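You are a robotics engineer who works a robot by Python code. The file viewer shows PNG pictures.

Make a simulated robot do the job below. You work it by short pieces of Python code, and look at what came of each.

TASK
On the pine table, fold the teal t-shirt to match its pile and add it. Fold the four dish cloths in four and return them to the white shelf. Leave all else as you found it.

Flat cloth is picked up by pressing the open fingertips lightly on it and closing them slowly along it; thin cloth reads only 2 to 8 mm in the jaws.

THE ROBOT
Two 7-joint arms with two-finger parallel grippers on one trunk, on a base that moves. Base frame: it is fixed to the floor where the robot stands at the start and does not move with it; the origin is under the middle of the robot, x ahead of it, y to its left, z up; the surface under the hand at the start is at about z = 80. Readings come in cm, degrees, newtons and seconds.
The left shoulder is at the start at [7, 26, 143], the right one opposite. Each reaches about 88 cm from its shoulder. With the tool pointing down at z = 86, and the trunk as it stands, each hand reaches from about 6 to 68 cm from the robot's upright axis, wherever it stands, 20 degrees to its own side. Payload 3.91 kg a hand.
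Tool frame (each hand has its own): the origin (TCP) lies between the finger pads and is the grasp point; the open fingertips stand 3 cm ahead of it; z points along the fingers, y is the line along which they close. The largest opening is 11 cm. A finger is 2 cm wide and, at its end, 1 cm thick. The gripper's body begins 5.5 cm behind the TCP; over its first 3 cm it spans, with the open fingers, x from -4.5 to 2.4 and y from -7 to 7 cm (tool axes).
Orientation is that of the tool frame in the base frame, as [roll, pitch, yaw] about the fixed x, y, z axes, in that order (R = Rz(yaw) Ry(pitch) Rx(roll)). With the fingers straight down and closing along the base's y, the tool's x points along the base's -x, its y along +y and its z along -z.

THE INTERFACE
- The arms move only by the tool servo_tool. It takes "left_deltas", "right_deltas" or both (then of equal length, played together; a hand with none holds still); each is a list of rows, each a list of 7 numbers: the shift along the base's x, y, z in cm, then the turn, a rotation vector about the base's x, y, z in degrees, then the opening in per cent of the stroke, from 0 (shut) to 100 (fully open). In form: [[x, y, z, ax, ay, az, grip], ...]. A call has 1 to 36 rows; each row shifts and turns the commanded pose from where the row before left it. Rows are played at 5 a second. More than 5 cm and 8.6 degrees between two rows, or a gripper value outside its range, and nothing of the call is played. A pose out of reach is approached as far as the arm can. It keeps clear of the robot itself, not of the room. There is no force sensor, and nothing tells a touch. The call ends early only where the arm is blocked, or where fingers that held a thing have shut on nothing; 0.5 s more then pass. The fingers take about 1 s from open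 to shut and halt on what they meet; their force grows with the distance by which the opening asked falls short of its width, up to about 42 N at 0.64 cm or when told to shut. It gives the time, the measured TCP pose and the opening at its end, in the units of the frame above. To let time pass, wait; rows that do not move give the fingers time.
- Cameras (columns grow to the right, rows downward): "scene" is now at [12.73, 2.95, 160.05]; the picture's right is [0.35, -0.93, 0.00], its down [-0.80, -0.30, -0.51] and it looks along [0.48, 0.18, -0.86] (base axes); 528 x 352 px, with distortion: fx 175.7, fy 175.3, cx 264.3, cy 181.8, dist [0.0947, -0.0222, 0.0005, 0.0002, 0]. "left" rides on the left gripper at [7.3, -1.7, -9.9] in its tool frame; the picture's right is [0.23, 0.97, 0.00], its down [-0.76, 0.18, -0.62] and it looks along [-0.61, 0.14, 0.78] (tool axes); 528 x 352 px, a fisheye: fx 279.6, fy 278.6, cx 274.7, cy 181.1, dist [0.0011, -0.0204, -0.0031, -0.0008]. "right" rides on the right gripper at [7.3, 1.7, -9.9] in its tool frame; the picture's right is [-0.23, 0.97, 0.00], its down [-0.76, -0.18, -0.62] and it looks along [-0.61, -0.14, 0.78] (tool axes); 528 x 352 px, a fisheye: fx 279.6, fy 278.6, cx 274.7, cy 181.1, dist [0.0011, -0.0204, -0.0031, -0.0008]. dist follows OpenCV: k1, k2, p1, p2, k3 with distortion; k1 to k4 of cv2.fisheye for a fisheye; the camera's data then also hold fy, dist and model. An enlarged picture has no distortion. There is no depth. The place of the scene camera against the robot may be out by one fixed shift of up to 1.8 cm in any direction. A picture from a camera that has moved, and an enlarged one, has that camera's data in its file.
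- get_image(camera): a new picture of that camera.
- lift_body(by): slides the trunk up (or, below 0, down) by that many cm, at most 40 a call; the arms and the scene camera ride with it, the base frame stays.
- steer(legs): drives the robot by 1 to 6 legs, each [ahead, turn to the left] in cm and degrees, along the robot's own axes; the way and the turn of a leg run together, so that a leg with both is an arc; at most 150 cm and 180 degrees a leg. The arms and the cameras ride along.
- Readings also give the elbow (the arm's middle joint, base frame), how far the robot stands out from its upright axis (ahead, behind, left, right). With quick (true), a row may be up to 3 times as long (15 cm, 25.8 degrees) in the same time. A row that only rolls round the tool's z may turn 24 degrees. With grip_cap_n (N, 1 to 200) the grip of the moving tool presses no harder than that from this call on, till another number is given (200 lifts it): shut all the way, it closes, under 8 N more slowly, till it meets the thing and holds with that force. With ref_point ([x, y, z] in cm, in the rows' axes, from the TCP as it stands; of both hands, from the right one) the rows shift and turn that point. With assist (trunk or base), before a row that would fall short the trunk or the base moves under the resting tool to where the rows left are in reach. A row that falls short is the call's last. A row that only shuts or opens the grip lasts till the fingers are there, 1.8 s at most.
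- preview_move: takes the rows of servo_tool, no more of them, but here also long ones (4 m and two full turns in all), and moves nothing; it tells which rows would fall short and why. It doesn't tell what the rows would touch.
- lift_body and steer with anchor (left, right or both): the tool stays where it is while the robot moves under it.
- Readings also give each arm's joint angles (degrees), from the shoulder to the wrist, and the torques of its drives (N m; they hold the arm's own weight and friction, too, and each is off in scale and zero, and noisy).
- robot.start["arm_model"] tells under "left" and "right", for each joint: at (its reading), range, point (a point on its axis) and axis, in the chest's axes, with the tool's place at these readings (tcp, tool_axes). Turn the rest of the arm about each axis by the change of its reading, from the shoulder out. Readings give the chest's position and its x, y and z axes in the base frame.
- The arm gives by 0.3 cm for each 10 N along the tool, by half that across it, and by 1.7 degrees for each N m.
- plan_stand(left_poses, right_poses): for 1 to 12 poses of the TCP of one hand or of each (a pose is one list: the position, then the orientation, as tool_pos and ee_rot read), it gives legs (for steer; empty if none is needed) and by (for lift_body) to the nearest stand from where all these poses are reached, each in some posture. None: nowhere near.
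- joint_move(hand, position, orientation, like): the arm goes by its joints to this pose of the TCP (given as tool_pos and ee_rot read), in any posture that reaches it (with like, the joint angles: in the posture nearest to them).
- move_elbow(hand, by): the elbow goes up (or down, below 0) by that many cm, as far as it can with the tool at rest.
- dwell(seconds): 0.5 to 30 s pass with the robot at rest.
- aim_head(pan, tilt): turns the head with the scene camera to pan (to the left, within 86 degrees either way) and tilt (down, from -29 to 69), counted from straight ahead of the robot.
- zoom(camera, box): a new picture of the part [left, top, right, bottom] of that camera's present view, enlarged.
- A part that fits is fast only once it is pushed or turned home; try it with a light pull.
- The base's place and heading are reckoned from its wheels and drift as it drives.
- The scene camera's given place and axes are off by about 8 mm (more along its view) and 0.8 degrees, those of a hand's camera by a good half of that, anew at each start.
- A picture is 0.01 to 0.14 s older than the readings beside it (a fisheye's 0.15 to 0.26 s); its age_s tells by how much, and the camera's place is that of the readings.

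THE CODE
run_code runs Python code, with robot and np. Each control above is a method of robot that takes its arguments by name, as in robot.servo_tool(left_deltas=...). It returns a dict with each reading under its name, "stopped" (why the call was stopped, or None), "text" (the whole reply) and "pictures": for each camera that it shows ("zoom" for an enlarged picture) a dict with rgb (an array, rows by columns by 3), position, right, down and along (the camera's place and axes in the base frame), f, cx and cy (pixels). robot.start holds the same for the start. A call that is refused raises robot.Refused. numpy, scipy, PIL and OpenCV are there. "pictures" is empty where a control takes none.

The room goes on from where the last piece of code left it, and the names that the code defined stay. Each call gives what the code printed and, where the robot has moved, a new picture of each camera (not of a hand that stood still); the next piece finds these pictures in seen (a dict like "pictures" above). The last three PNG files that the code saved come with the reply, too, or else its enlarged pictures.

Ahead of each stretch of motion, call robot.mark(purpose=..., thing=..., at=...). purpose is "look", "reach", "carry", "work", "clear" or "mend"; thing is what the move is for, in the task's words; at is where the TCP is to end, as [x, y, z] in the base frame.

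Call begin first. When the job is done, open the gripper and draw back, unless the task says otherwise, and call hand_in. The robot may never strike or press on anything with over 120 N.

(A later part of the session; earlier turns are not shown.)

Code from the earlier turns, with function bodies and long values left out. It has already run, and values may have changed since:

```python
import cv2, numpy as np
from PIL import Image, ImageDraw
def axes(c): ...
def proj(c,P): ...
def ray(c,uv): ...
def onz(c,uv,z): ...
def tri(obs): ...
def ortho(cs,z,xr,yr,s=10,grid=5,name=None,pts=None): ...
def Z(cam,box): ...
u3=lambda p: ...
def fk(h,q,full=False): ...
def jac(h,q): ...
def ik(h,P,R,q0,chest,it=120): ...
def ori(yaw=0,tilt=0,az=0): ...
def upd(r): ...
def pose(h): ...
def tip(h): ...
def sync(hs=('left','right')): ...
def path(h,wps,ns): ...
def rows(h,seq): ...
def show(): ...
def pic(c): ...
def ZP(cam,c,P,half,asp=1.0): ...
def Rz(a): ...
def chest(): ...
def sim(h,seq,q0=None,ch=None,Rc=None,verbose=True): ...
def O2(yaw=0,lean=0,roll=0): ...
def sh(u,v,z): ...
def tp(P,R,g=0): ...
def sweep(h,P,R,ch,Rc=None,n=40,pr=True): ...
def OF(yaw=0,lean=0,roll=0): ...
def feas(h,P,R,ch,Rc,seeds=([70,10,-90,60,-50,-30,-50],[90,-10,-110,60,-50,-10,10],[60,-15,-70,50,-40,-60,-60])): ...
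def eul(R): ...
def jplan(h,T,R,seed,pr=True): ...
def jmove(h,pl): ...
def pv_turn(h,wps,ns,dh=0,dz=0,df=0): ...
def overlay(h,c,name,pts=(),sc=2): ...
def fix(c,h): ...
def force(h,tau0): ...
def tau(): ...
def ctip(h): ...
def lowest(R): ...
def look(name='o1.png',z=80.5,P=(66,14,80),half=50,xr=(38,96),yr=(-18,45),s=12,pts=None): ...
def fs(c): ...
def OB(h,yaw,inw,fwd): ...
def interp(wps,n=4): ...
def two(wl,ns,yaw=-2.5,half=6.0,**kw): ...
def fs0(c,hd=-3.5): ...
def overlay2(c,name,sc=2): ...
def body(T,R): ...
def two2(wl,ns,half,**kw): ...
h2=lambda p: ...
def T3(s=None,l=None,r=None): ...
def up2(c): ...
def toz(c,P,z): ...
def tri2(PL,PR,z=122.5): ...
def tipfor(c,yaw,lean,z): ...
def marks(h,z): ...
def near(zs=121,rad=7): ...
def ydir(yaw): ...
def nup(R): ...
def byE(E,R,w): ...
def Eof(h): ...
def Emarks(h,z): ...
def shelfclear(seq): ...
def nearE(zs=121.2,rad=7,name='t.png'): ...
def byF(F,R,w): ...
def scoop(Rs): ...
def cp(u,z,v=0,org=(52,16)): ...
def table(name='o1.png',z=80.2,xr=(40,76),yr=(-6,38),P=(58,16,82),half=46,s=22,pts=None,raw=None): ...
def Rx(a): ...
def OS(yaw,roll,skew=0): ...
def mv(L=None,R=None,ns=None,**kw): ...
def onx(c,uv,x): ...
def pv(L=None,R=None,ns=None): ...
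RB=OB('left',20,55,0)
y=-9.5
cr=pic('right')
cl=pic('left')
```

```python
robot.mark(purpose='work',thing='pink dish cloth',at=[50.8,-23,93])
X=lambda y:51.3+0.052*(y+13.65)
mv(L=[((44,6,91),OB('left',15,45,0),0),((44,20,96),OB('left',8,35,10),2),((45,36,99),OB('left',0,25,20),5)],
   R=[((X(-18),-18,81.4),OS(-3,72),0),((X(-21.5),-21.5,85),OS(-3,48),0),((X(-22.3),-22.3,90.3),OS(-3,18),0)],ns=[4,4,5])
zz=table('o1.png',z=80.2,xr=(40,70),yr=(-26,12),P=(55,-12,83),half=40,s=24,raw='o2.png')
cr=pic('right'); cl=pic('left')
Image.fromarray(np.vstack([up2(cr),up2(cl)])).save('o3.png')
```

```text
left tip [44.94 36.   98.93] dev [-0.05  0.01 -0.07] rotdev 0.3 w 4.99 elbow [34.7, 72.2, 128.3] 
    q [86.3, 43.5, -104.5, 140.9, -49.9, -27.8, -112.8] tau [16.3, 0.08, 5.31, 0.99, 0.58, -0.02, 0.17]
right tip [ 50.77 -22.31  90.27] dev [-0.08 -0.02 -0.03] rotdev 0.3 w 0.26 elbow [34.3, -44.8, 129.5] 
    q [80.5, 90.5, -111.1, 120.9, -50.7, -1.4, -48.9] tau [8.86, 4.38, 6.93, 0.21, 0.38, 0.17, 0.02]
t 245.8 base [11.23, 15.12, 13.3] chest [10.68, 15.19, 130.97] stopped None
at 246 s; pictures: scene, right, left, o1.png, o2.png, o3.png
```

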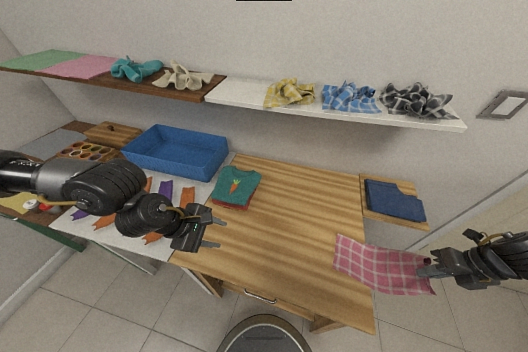

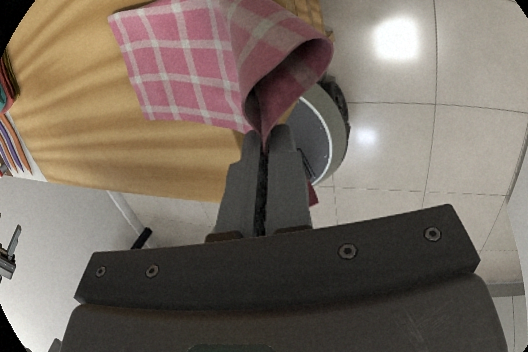

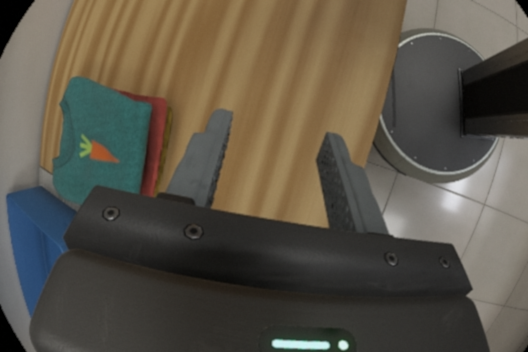

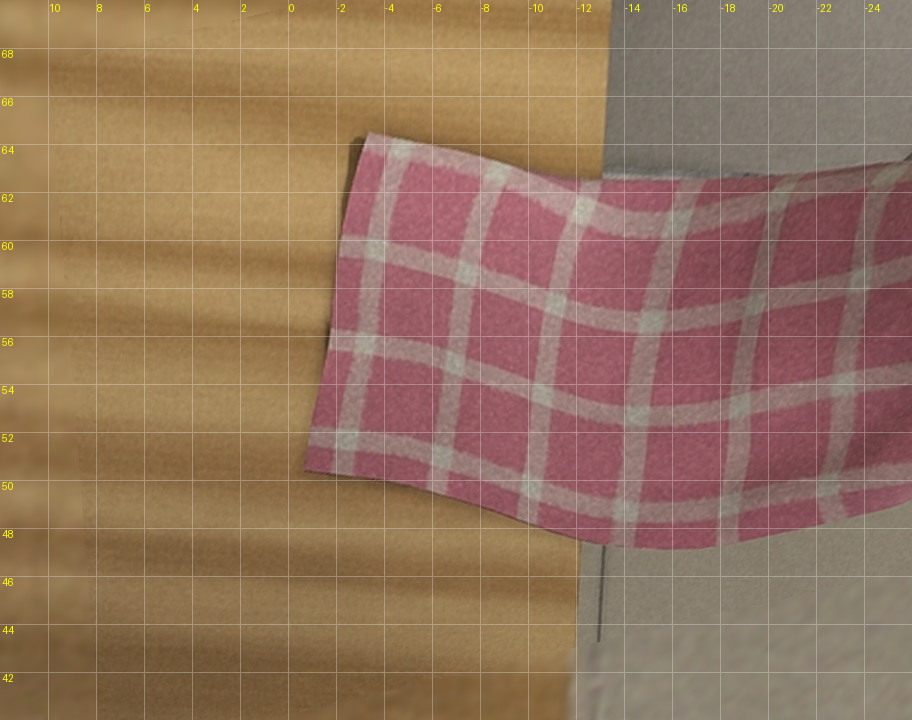

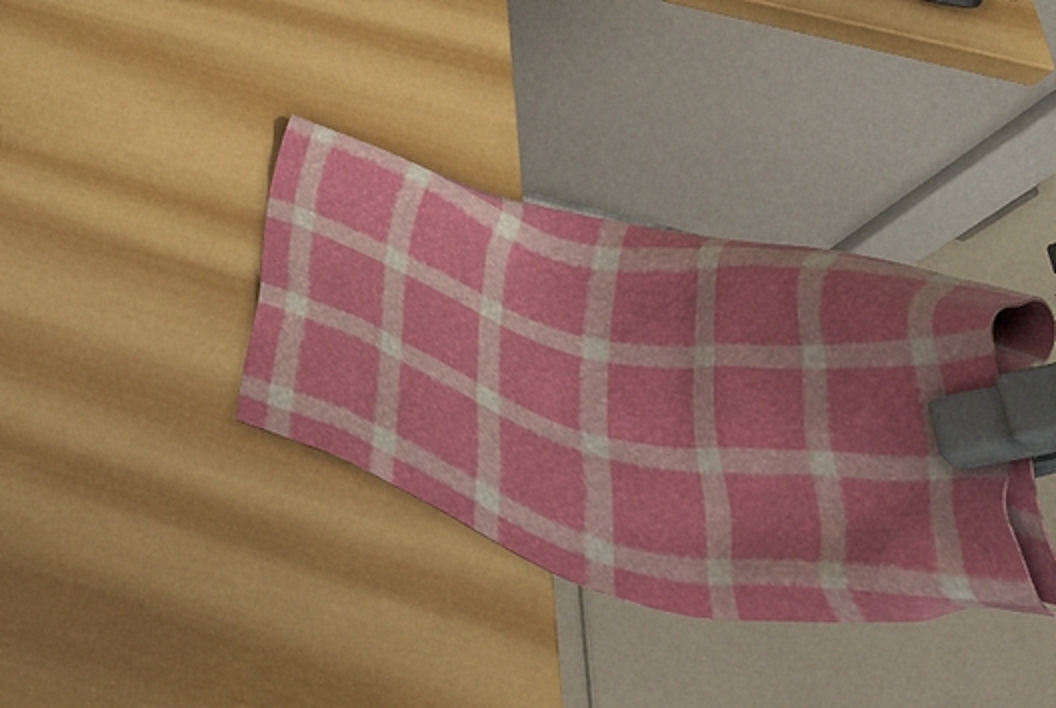

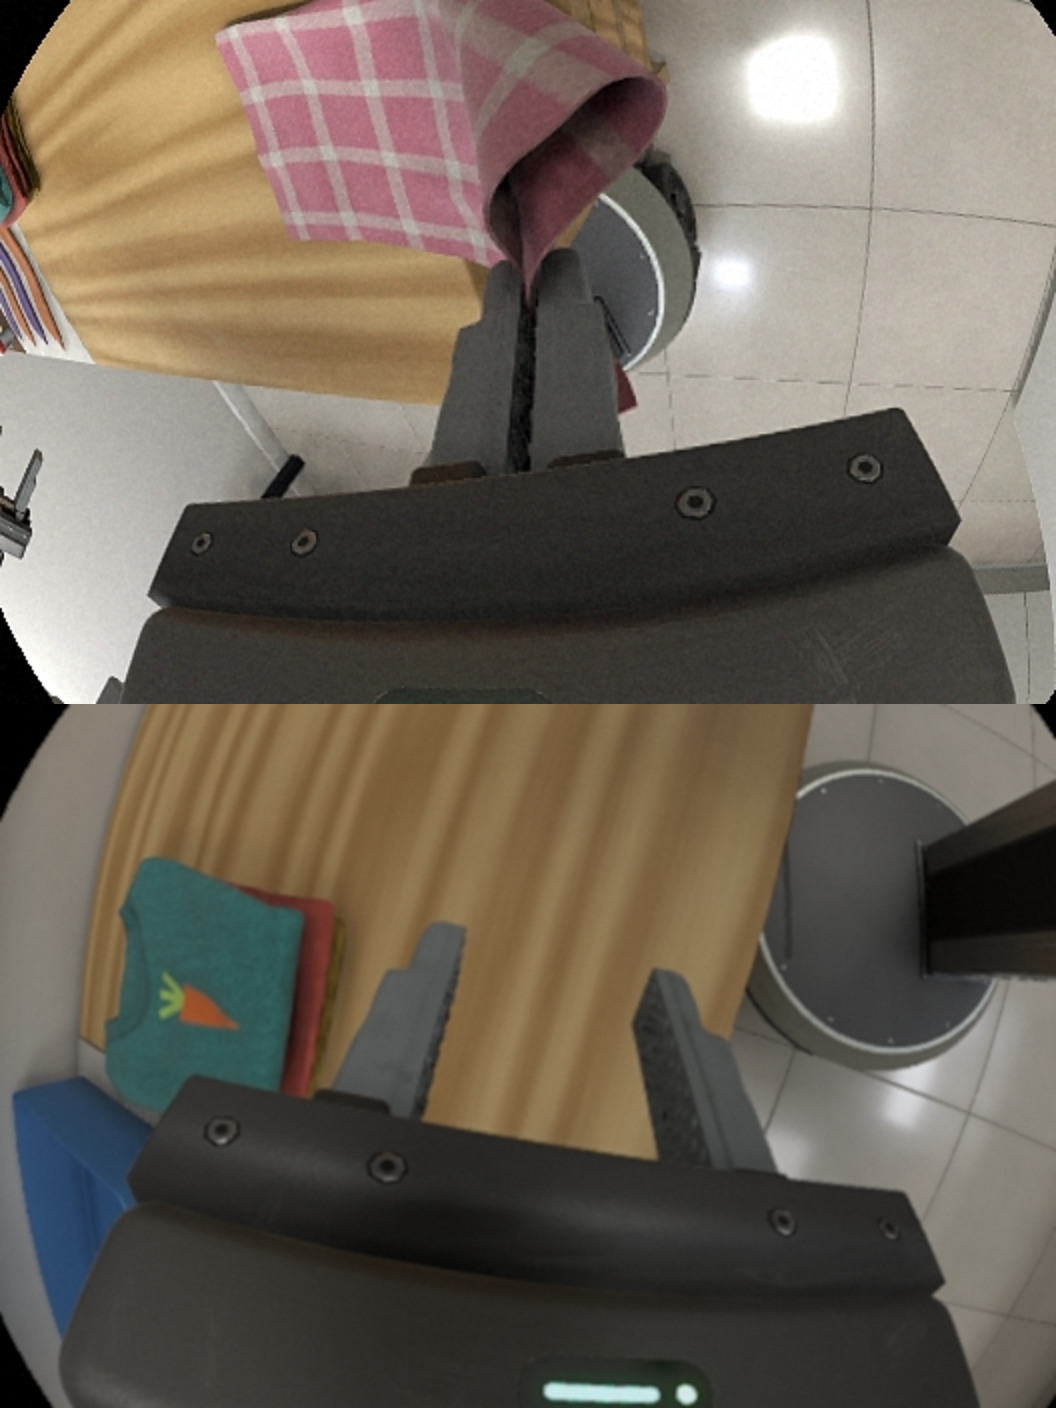

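```python
robot.mark(purpose='work',thing='pink dish cloth',at=[53.6,-4,86.8])
X=lambda y:53.9+0.176*(y+4.1)
mv(R=[((X(-16.5),-16.5,92.2),OS(-7,-6),0),((X(-10),-10,89),OS(-10,-26),0),((X(-6),-6,84.7),OS(-10,-38),0)],ns=[4,4,4])
zz=table('o1.png',z=80.2,xr=(40,70),yr=(-26,12),P=(55,-10,83),half=36,s=24,raw='o2.png')
cr=pic('right'); cl=pic('left')
Image.fromarray(np.vstack([up2(cr),up2(cl)])).save('o3.png')
```

```text
left tip [44.93 36.04 98.93] dev [-0.06  0.05 -0.07] rotdev 0.2 w 4.99 elbow [34.7, 72.1, 128.3] 
    q [86.4, 43.5, -104.5, 141.0, -50.0, -27.7, -112.7] tau [16.6, 0.61, 4.89, 1.16, 0.68, -0.01, 0.19]
right tip [53.52 -6.03 84.64] dev [-0.05 -0.05 -0.04] rotdev 0.5 w 0.26 elbow [60.7, -3.0, 126.0] 
    q [86.2, 7.8, -139.3, 102.1, -75.4, 3.3, 26.6] tau [23.42, 0.69, 3.43, -0.41, -1.07, 0.1, 0.01]
t 249.4 base [11.23, 15.12, 13.3] chest [10.67, 15.24, 130.92] stopped None
at 249 s; pictures: scene, right, o1.png, o2.png, o3.png
```

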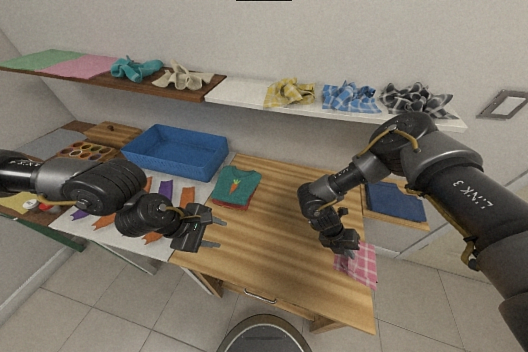

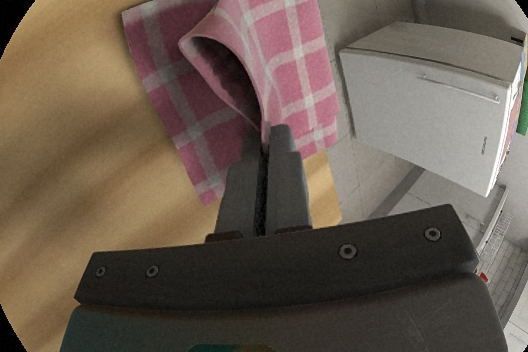

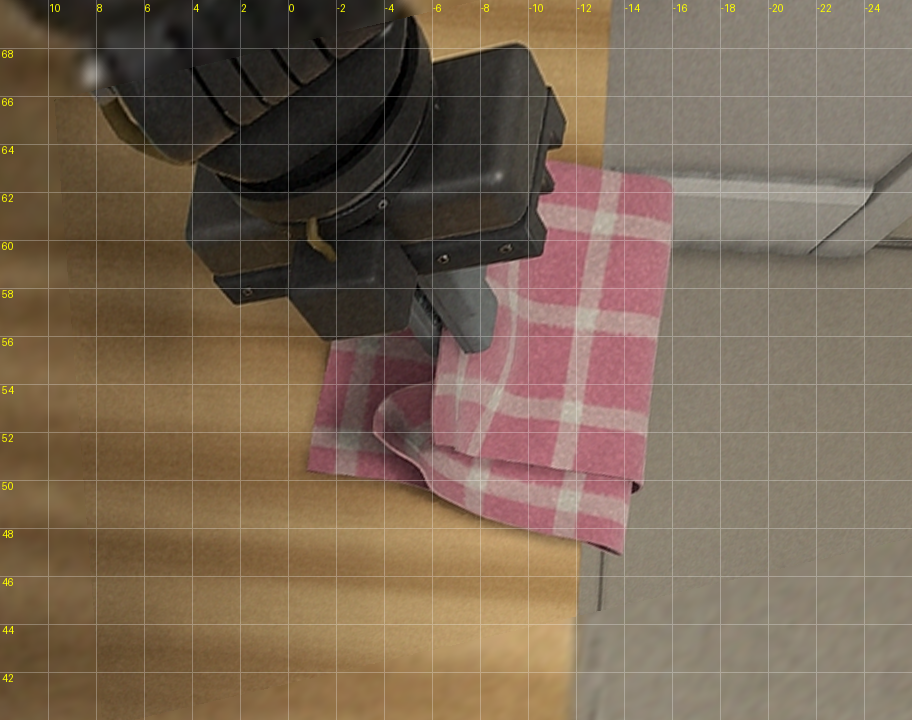

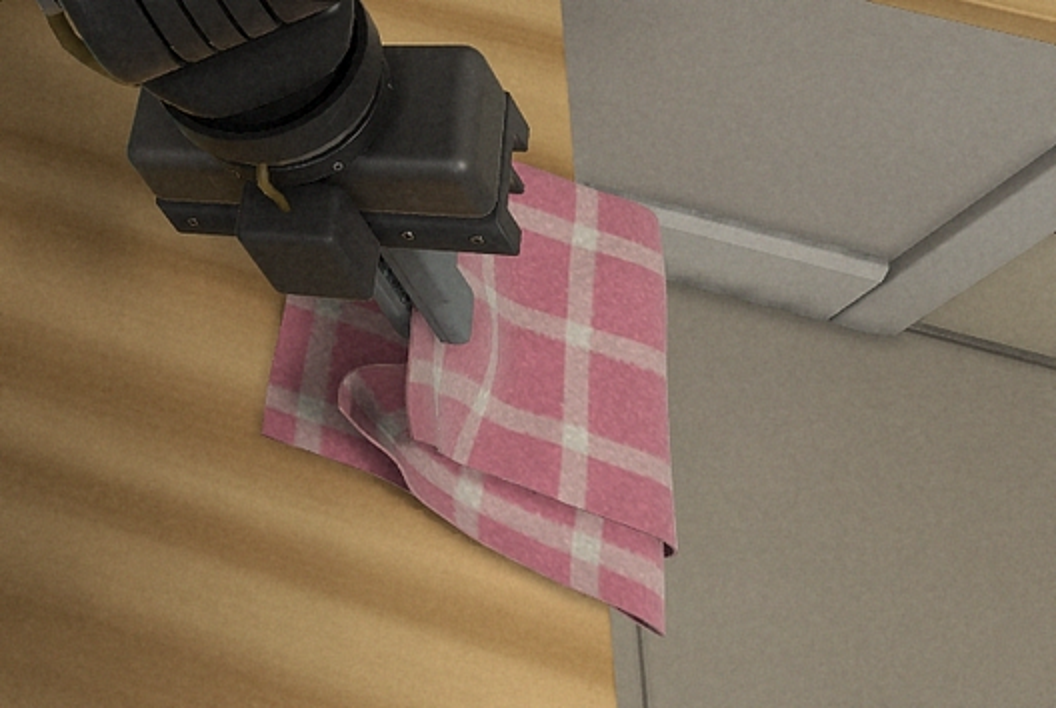

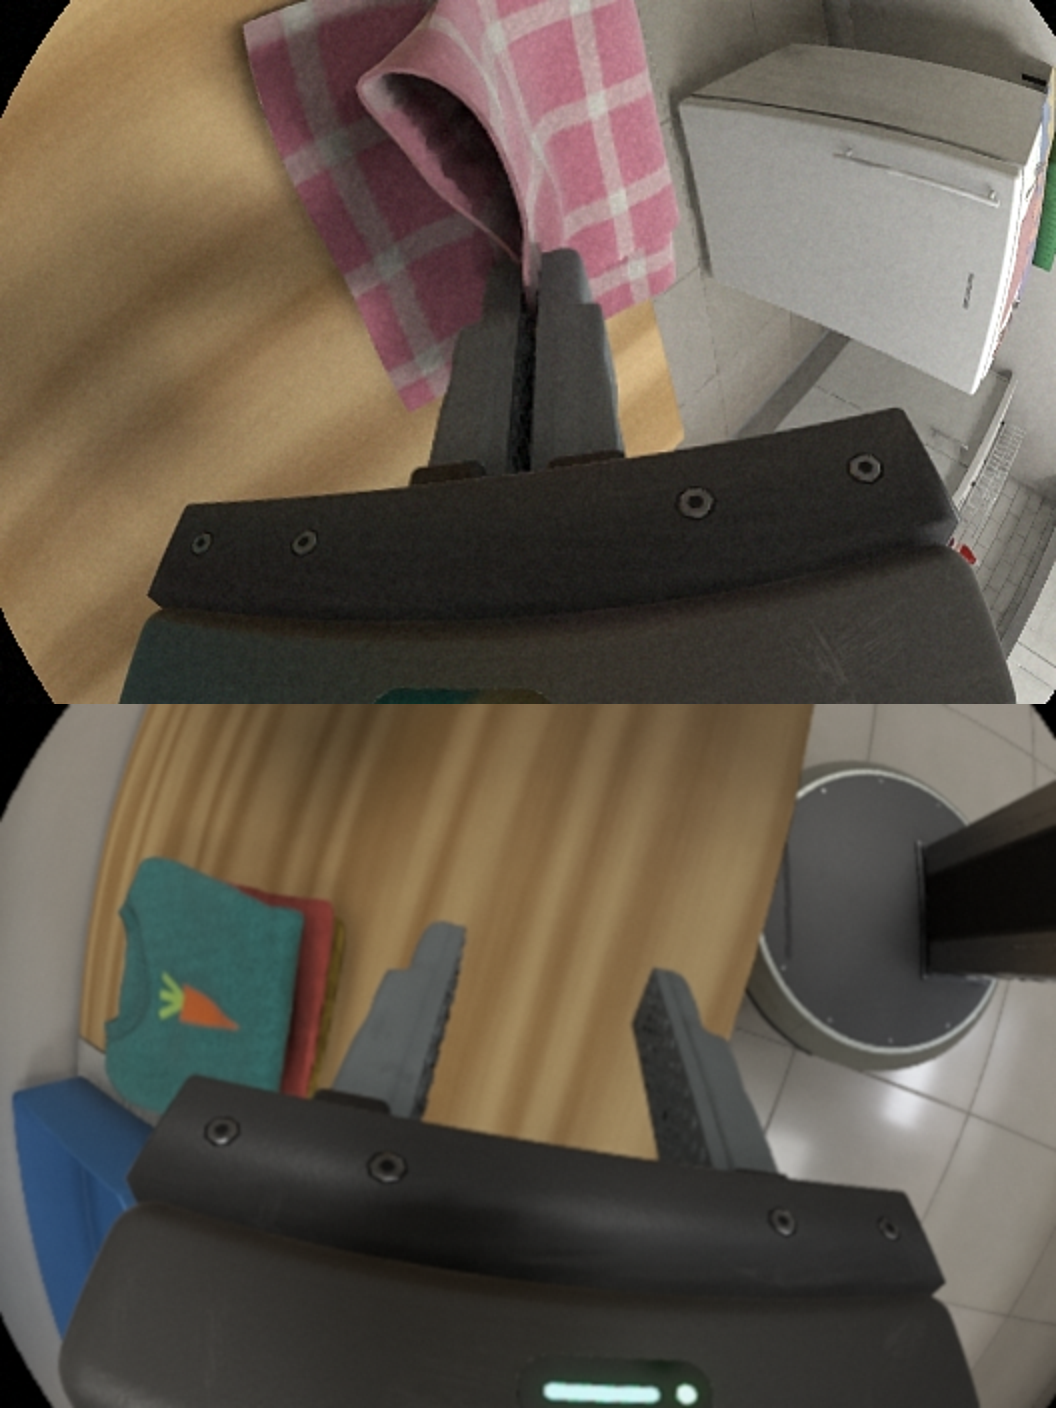

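```python
c=pic('scene'); z1=ZP('scene',c,(52,-7,82),18,1.5); Image.fromarray(up2(z1)).save('o1.png')
z2=ZP('left',cl,(52,-7,82),30,1.5); Image.fromarray(up2(z2)).save('o2.png'); print(proj(cl,np.array([52,-7,82.])))
```

```text
[ 314.18 -117.03]
at 249 s; pictures: o1.png, o2.png
```

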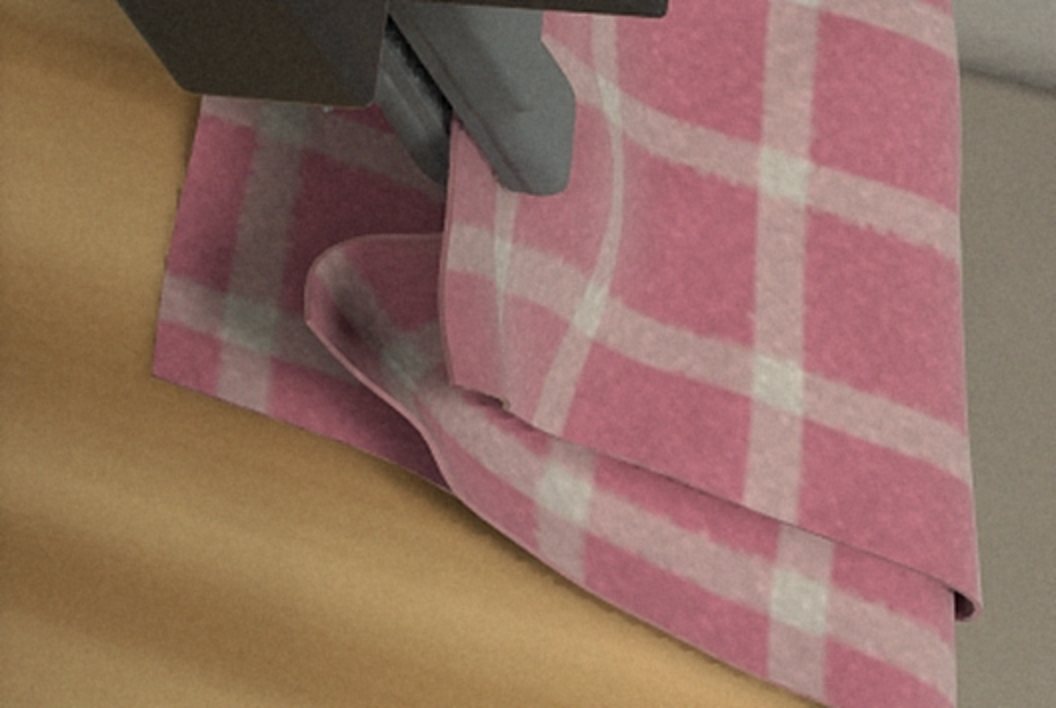

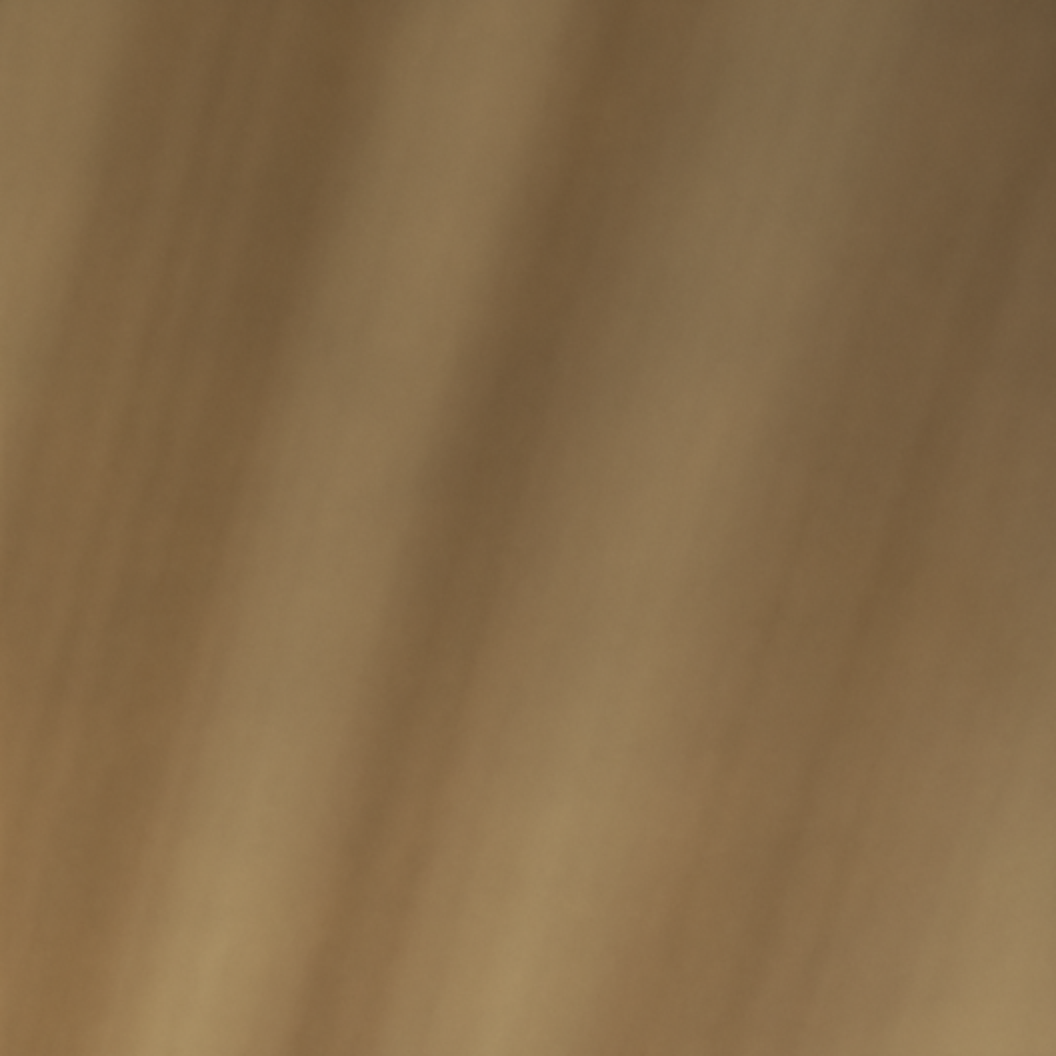

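```python
robot.mark(purpose='work',thing='pink dish cloth',at=[54.1,-1.9,84.4])
Rf=OS(-10,-46)
mv(R=[((53.9,-4.5,83.2),OS(-10,-43),0),((54.0,-3.9,82.3),Rf,0)],ns=[2,2],quiet=True)
robot.mark(purpose='clear',thing='pink dish cloth',at=[54.6,0,92])
T=np.array([54.0,-3.9,82.3]); zf=Rf[:,2]
mv(R=[(T+[0,0,0.1],Rf,1.4)],ns=[1],quiet=True)
mv(R=[(T+[0.4,2.3,0.9],Rf,1.4),(T+[0.6,3.3,3.5],Rf,1.6),((53,-6,91),OS(-10,-20),2.5),((52,-17,91),OS(-8,15),3.5)],ns=[3,2,4,5])
zz=table('o1.png',z=80.2,xr=(40,70),yr=(-26,12),P=(55,-10,83),half=30,s=24,raw='o2.png')
```

```text
left tip [44.88 36.   98.95] dev [-0.11  0.01 -0.05] rotdev 0.2 w 4.99 elbow [34.6, 72.2, 128.3] 
    q [85.9, 43.6, -104.5, 140.8, -49.8, -28.0, -113.2] tau [16.25, 0.35, 4.94, 1.25, 0.49, -0.06, 0.16]
right tip [ 51.96 -17.07  90.95] dev [-0.05 -0.09 -0.06] rotdev 0.5 w 3.47 elbow [39.7, -42.8, 129.7] 
    q [90.8, 81.9, -121.2, 127.0, -50.9, -10.1, -30.9] tau [11.01, -0.41, 6.75, 1.02, 0.41, -0.05, 0.0]
t 254.7 base [11.23, 15.12, 13.3] chest [10.61, 15.19, 131.15] stopped None
at 255 s; pictures: scene, right, o1.png, o2.png
```

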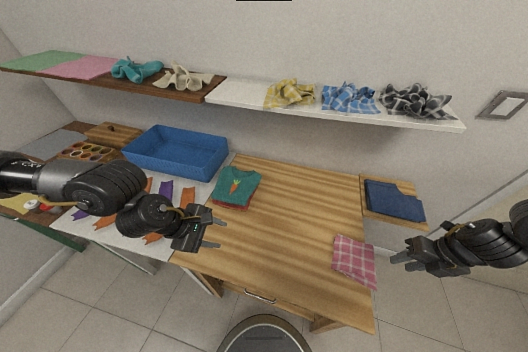

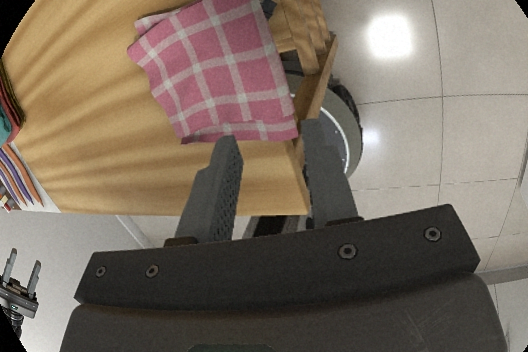

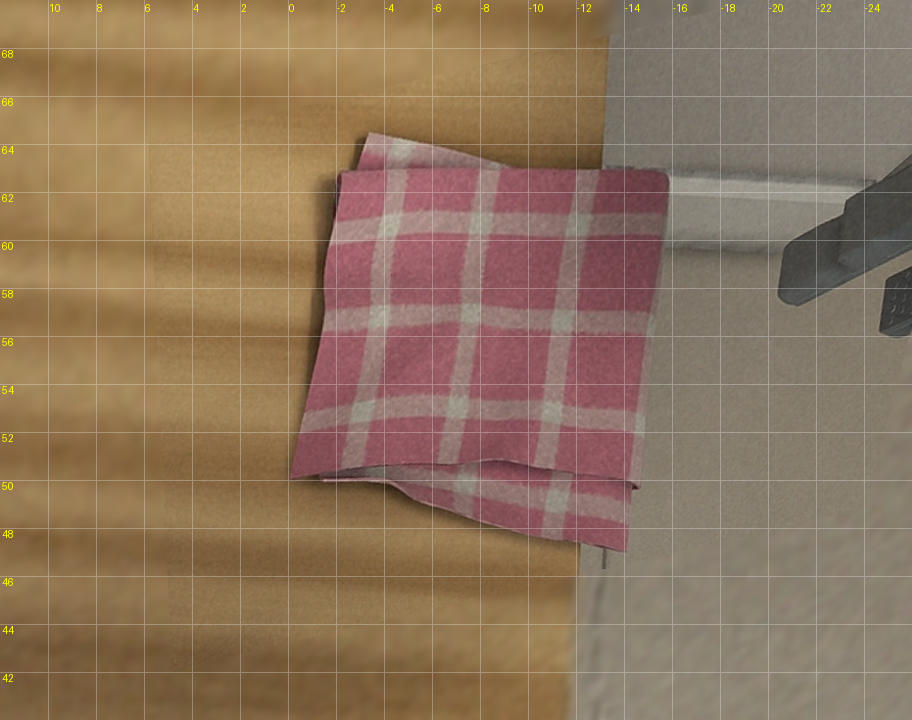

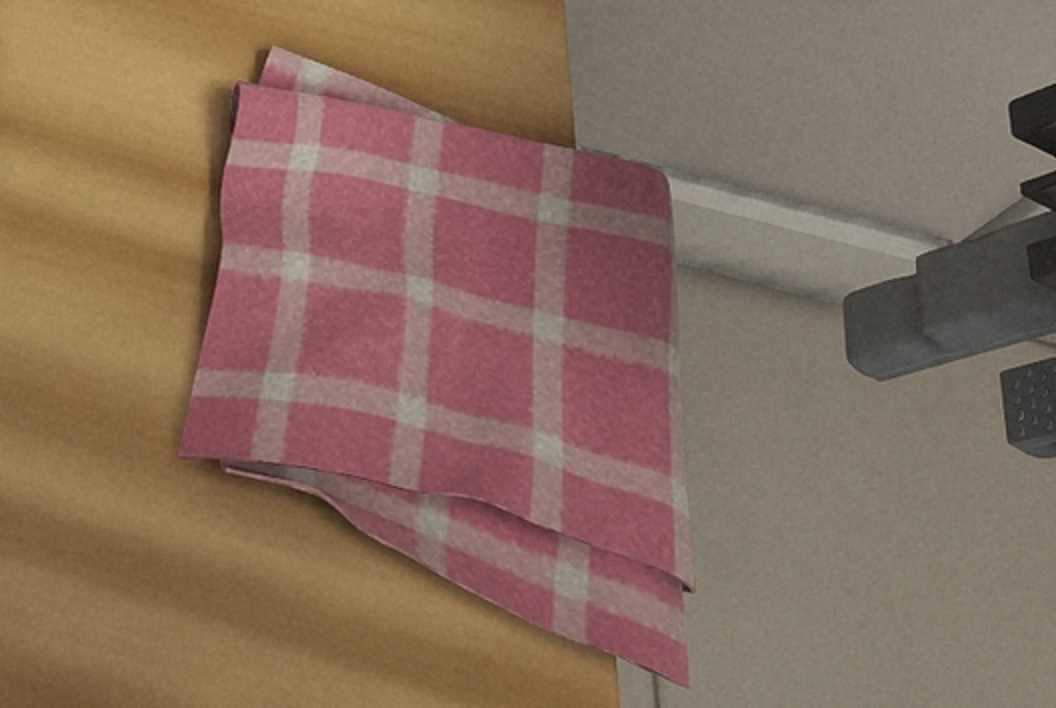

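```python
SK=16
Rq=OS(-8,88,SK)
seq=path('right',[((54.5,-21,85.5),OS(-8,55,8),4.5),((56.0,-18.3,80.9),Rq,4.8),((55.3,-13.7,80.5),Rq,4.8),((55.3,-13.7,84),OS(-8,80,SK),0),((58,-8,100),OS(-30,65,SK),0),((68,14,122),OS(-65,65,SK),0),((78,34,134),OS(-85,75,SK),0),((95.5,42.5,132),OS(-93,80,SK),0),((91,42.5,125),OS(-93,66,SK),0),((88.2,42.5,122.3),OS(-93,55,SK),0)],[5,5,3,2,5,7,6,5,3,2])
for i,(o,s) in enumerate(zip(sim('right',seq),seq)):
    if i%3==0 or i==len(seq)-1: print(i,(s[0]+3*s[1][:,2]).round(0),o[0].round(0),round(o[1],2),o[2].round(0))
print([ (j['range']) for j in robot.start['arm_model']['right']['joints']] if 'joints' in robot.start['arm_model']['right'] else robot.start['arm_model']['right'])
r=rows('right',seq[::2]+[seq[-1]]); print(robot.preview_move(right_deltas=r)['text'])
```

```text
0 [ 53. -18.  90.] [  88.   86. -122.  120.  -43.    0.  -42.] 0.0 [ 37. -44. 129.]
3 [ 54. -21.  87.] [  76.   82. -129.   94.  -16.   38.  -55.] 0.0 [ 39. -43. 127.]
6 [ 55. -20.  83.] [  42.   68. -112.   65.   22.   70.  -39.] 0.01 [ 41. -39. 118.]
9 [ 56. -18.  81.] [ 25.  43. -79.  19.  14. 110. -44.] 0.02 [ 42. -28. 104.]
12 [ 55. -14.  80.] [ 23.  47. -81.  38.  23.  96. -37.] 0.0 [ 40. -31. 106.]
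15 [ 55. -13.  87.] [  43.   66. -111.   73.   29.   67.  -31.] 0.0 [ 42. -39. 117.]
18 [ 57. -10.  97.] [  69.   83. -120.  107.    6.   37.  -34.] 0.01 [ 38. -43. 127.]
21 [ 60.  -3. 107.] [  80.   88. -112.  129.   -3.    7.  -18.] 0.01 [ 36. -44. 129.]
24 [ 65.   7. 116.] [  94.   70. -103.  141.  -18.  -31.   15.] 0.0 [ 47. -39. 132.]
27 [ 69.  17. 125.] [ 117.   37. -108.  134.  -46.  -48.   67.] 0.0 [ 56. -22. 145.]
30 [ 74.  28. 132.] [ 126.   12. -109.  113.  -61.  -44.   90.] 0.01 [ 55.  -6. 152.]
33 [ 81.  36. 134.] [ 121.   -3. -111.   83.  -57.  -41.   82.] 0.01 [ 54.   4. 150.]
36 [ 94.  42. 133.] [ 105.  -21. -117.   25.  -35.  -25.   50.] 0.01 [ 52.  15. 139.]
39 [ 93.  42. 127.] [ 89. -16. -68.  33. -18. -52.  -2.] 0.01 [ 55.  12. 132.]
42 [ 88.  42. 122.] [ 85. -15. -52.  39. -33. -62.   2.] 0.0 [ 55.  12. 130.]
{'at': [24.15, -8.34, -24.18, 84.96, 7.79, -110.45, 18.05], 'range': [[-66.0, 170.0], [-23.0, 147.0], [-147.0, 147.0], [2.0, 144.0], [-84.0, 84.0], [-115.0, 115.0], [-172.0, 172.0]], 'point': [[6.97, -18.8, 0.01], [6.97, -26.04, 0.0], [11.57, -24.39, -10.24], [24.81, -19.29, -32.83], [45.34, -9.28, -27.69], [52.25, -7.04, -24.97], [52.25, -7.03, -30.47]], 'axis': [[0.0, -1.0, -0.0001], [-0.9124, 0.0001, -0.4094], [0.405, 0.1452, -0.9027], [0.4279, -0.9026, 0.0468], [0.3325, 0.109, -0.9368], [0.31, -0.9507, -0.0006], [0.0003, 0.0007, -1.0]], 'slides': [False, False, False, False, False, False, False], 'tcp': [52.25, -7.02, -43.97], 'tool_axes': [[-1.0, -0.0002, -0.0003], [-0.0002, 1.0, 0.0007], [0.0003, 0.0007, -1.0]]}
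every row is in reach
at 255 s; pictures: scene
```

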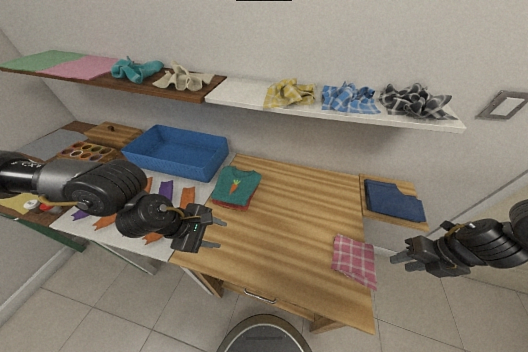

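```python
robot.mark(purpose='reach',thing='pink dish cloth',at=[55.9,-16.7,80.6])
mv(R=[((54.5,-20.0,85.5),OS(-8,55,8),4.5),((55.9,-17.3,80.9),Rq,5.0)],ns=[5,5])
cr=pic('right'); overlay('right',fix(cr,'right'),'o1.png')
zz=table('o2.png',z=80.2,xr=(40,70),yr=(-26,12),P=(55,-12,81),half=24,s=24,raw='o3.png')
```

```text
left tip [44.95 35.98 98.94] dev [-0.04 -0.01 -0.06] rotdev 0.2 w 4.99 elbow [34.7, 72.1, 128.3] 
    q [86.5, 43.5, -104.4, 141.0, -50.1, -27.7, -112.5] tau [16.21, 0.73, 5.07, 1.24, 0.65, -0.06, 0.11]
right tip [ 55.83 -17.41  80.79] dev [-0.08 -0.11 -0.13] rotdev 0.5 w 4.99 elbow [41.1, -29.9, 105.0] 
    q [24.4, 45.6, -79.2, 27.2, 14.5, 105.3, -43.5] tau [13.0, 16.78, 2.01, -1.57, 0.56, 0.4, -0.02]
t 257.5 base [11.22, 15.12, 13.3] chest [10.65, 15.21, 130.84] stopped None
at 258 s; pictures: scene, right, o1.png, o2.png, o3.png
```

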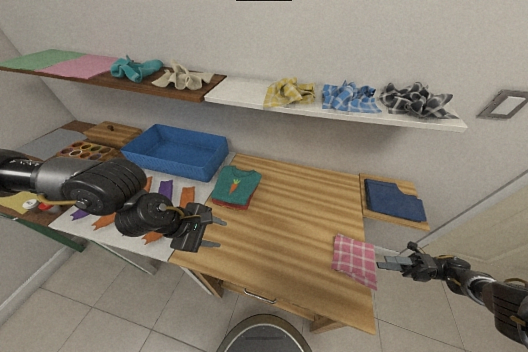

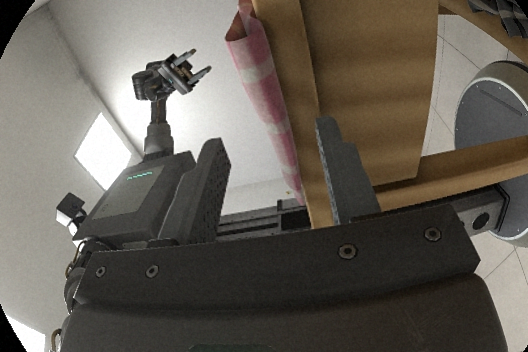

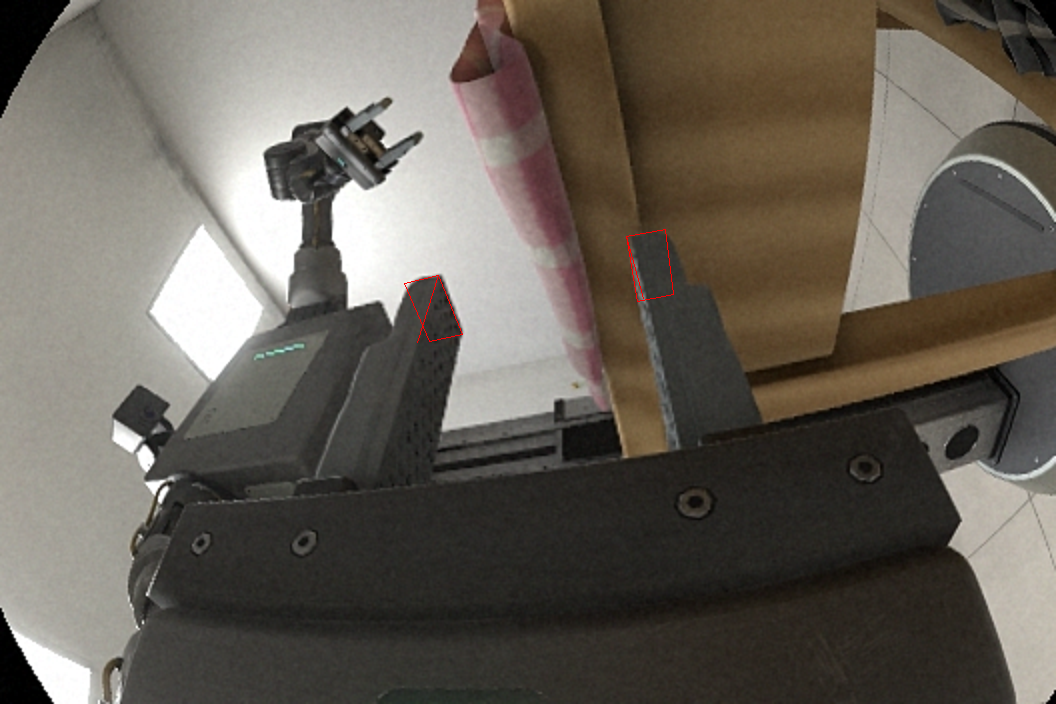

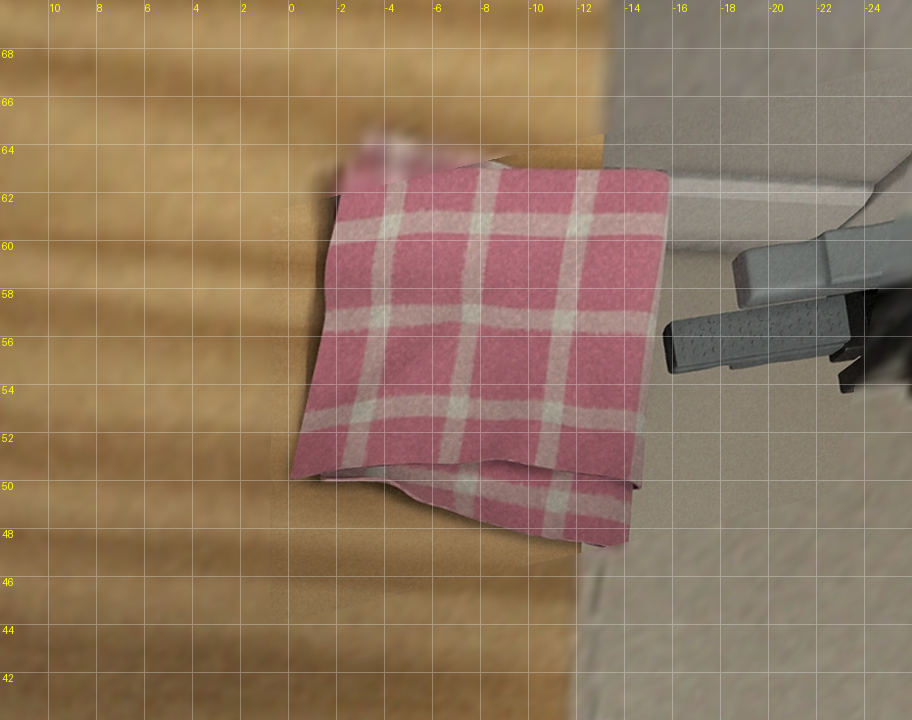

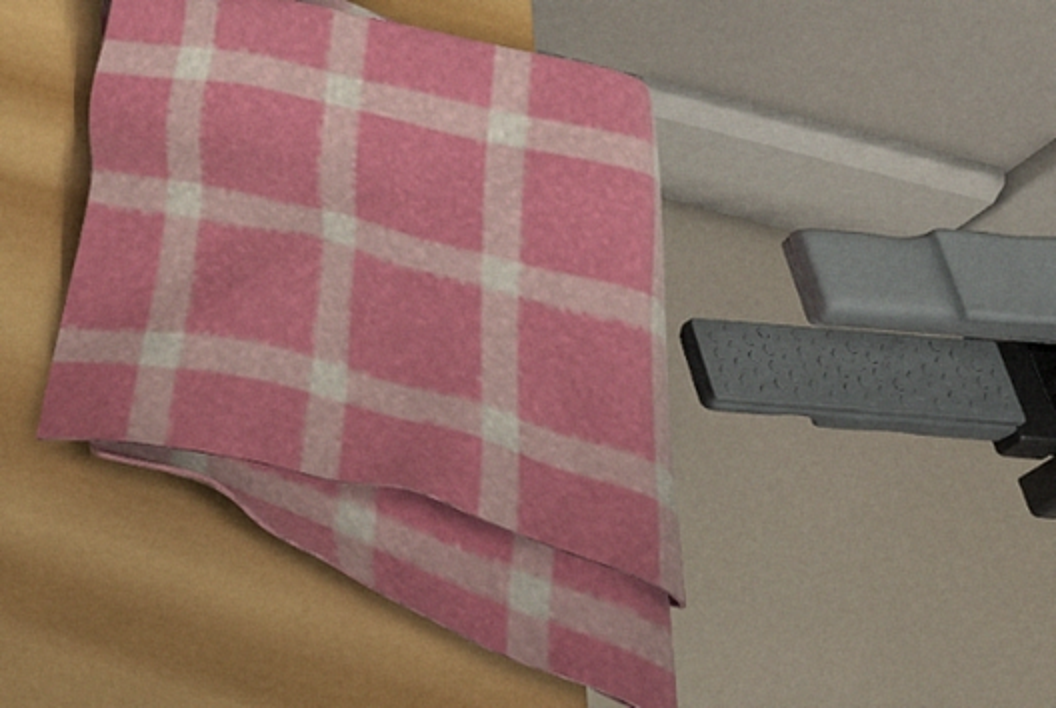

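```python
robot.mark(purpose='reach',thing='pink dish cloth',at=[55.7,-16.5,80.6])
mv(R=[((55.35,-13.6,80.8),Rq,4.6),((55.35,-13.55,80.6),Rq,2.2),((55.35,-13.55,80.55),Rq,0)],ns=[3,3,3],quiet=True)
mv(R=[(None,None,0)],ns=[1])
cr=pic('right'); overlay('right',fix(cr,'right'),'o1.png')
zz=table('o2.png',z=80.2,xr=(40,70),yr=(-26,12),P=(55,-12,81),half=24,s=24,raw='o3.png')
```

```text
left tip [44.96 36.02 98.93] dev [-0.03  0.03 -0.07] rotdev 0.2 w 4.99 elbow [34.7, 72.1, 128.3] 
    q [86.5, 43.5, -104.4, 141.0, -50.1, -27.6, -112.5] tau [16.53, 0.1, 4.98, 1.04, 0.57, 0.07, 0.09]
right tip [ 55.45 -13.62  80.47] dev [ 0.09 -0.07 -0.1 ] rotdev 0.5 w 0.38 elbow [40.6, -31.3, 105.9] 
    q [23.9, 48.2, -81.7, 39.5, 18.8, 95.3, -40.7] tau [12.68, 15.96, 3.09, -1.33, 0.85, 0.4, -0.01]
t 265.9 base [11.23, 15.12, 13.3] chest [10.67, 15.24, 130.84] stopped None
at 266 s; pictures: scene, right, o1.png, o2.png, o3.png
```

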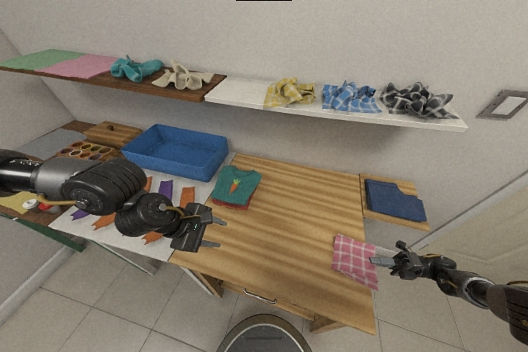

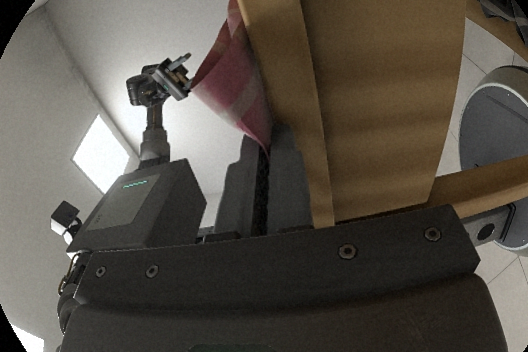

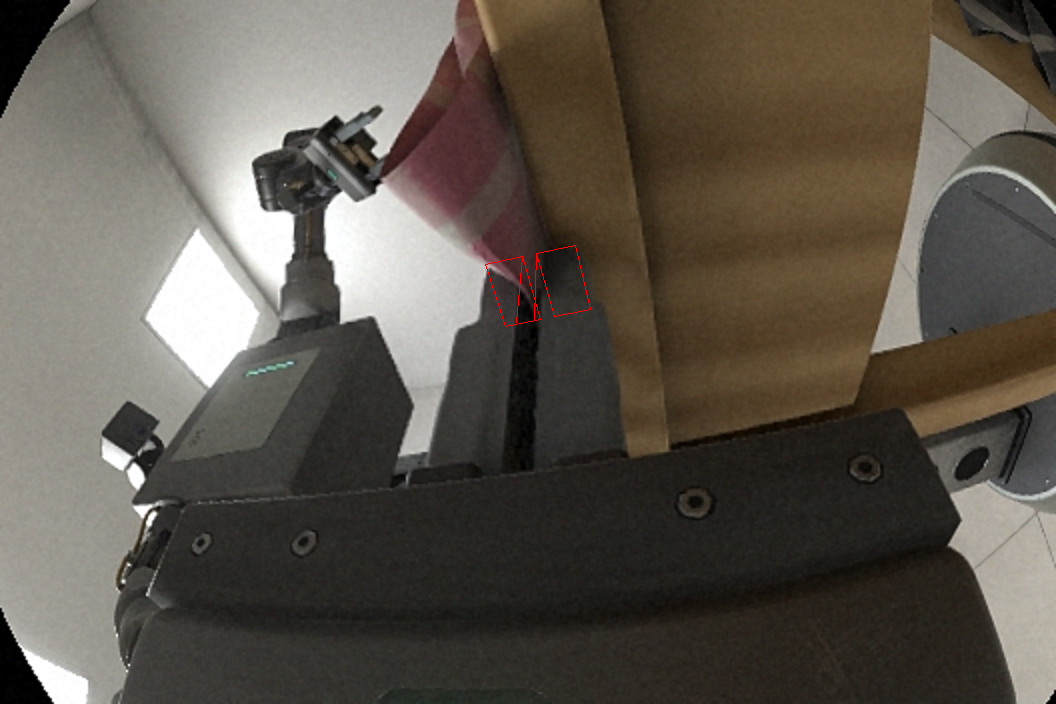

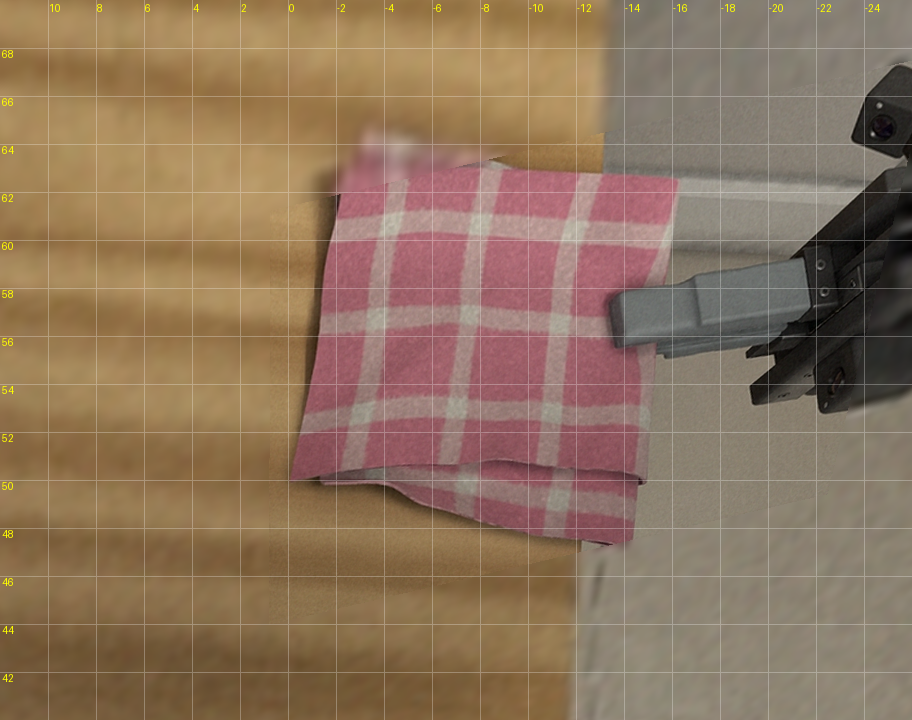

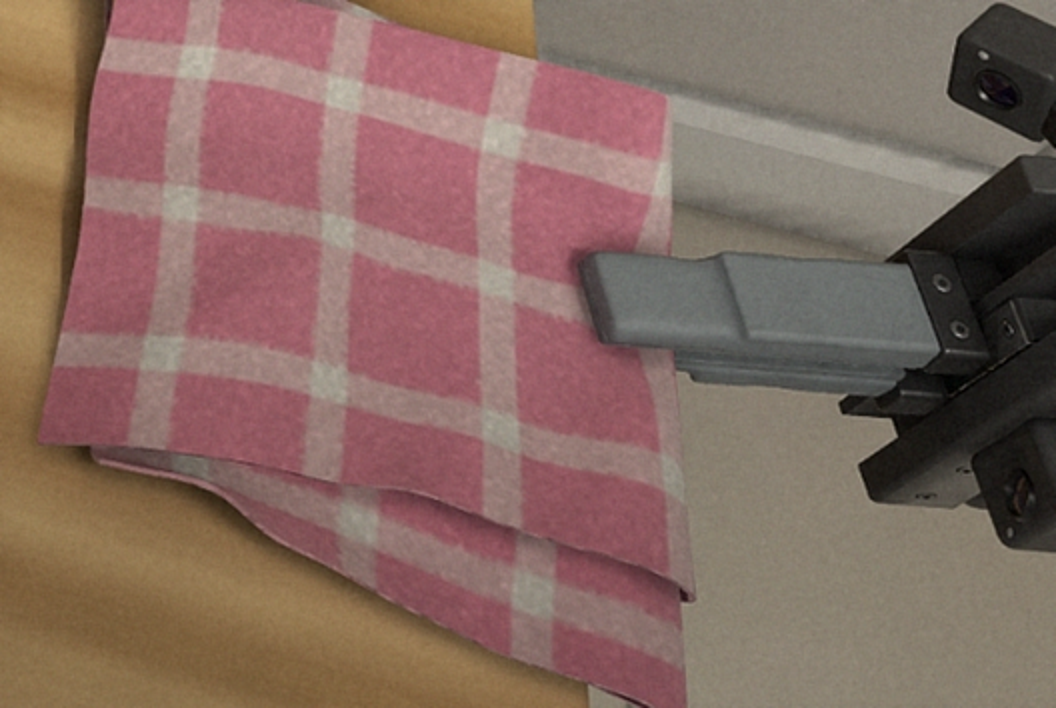

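```python
robot.mark(purpose='carry',thing='pink dish cloth',at=[70,26,136])
mv(R=[((55.2,-15.0,85),OS(-8,72,SK),0),((55.5,-13,94),OS(-14,54,SK),0),((59,-4,108),OS(-38,50,SK),0),((66,12,124),OS(-65,56,SK),0),((74,30,135),OS(-85,68,SK),0)],ns=[3,4,6,7,6])
c=pic('scene'); z1=ZP('scene',c,tip('right')+[2,0,-5],70,1.5); Image.fromarray(up2(z1)).save('o1.png')
cr=pic('right'); Image.fromarray(up2(cr)).save('o2.png')
```

```text
left tip [44.96 36.   98.94] dev [-0.03  0.01 -0.06] rotdev 0.2 w 4.99 elbow [34.7, 72.1, 128.3] 
    q [86.4, 43.5, -104.4, 141.0, -50.1, -27.7, -112.5] tau [16.34, 1.01, 4.83, 1.07, 0.51, -0.13, 0.18]
right tip [ 74.07  30.01 134.87] dev [ 0.06  0.01 -0.15] rotdev 0.4 w 0.37 elbow [52.4, -1.9, 154.6] 
    q [129.9, 4.8, -106.5, 104.2, -69.2, -33.9, 98.1] tau [21.76, 3.79, 6.22, -4.35, 0.09, -0.86, 0.03]
t 272.4 base [11.23, 15.12, 13.3] chest [10.67, 15.21, 130.87] stopped None
at 274 s; pictures: scene, right, o1.png, o2.png
```

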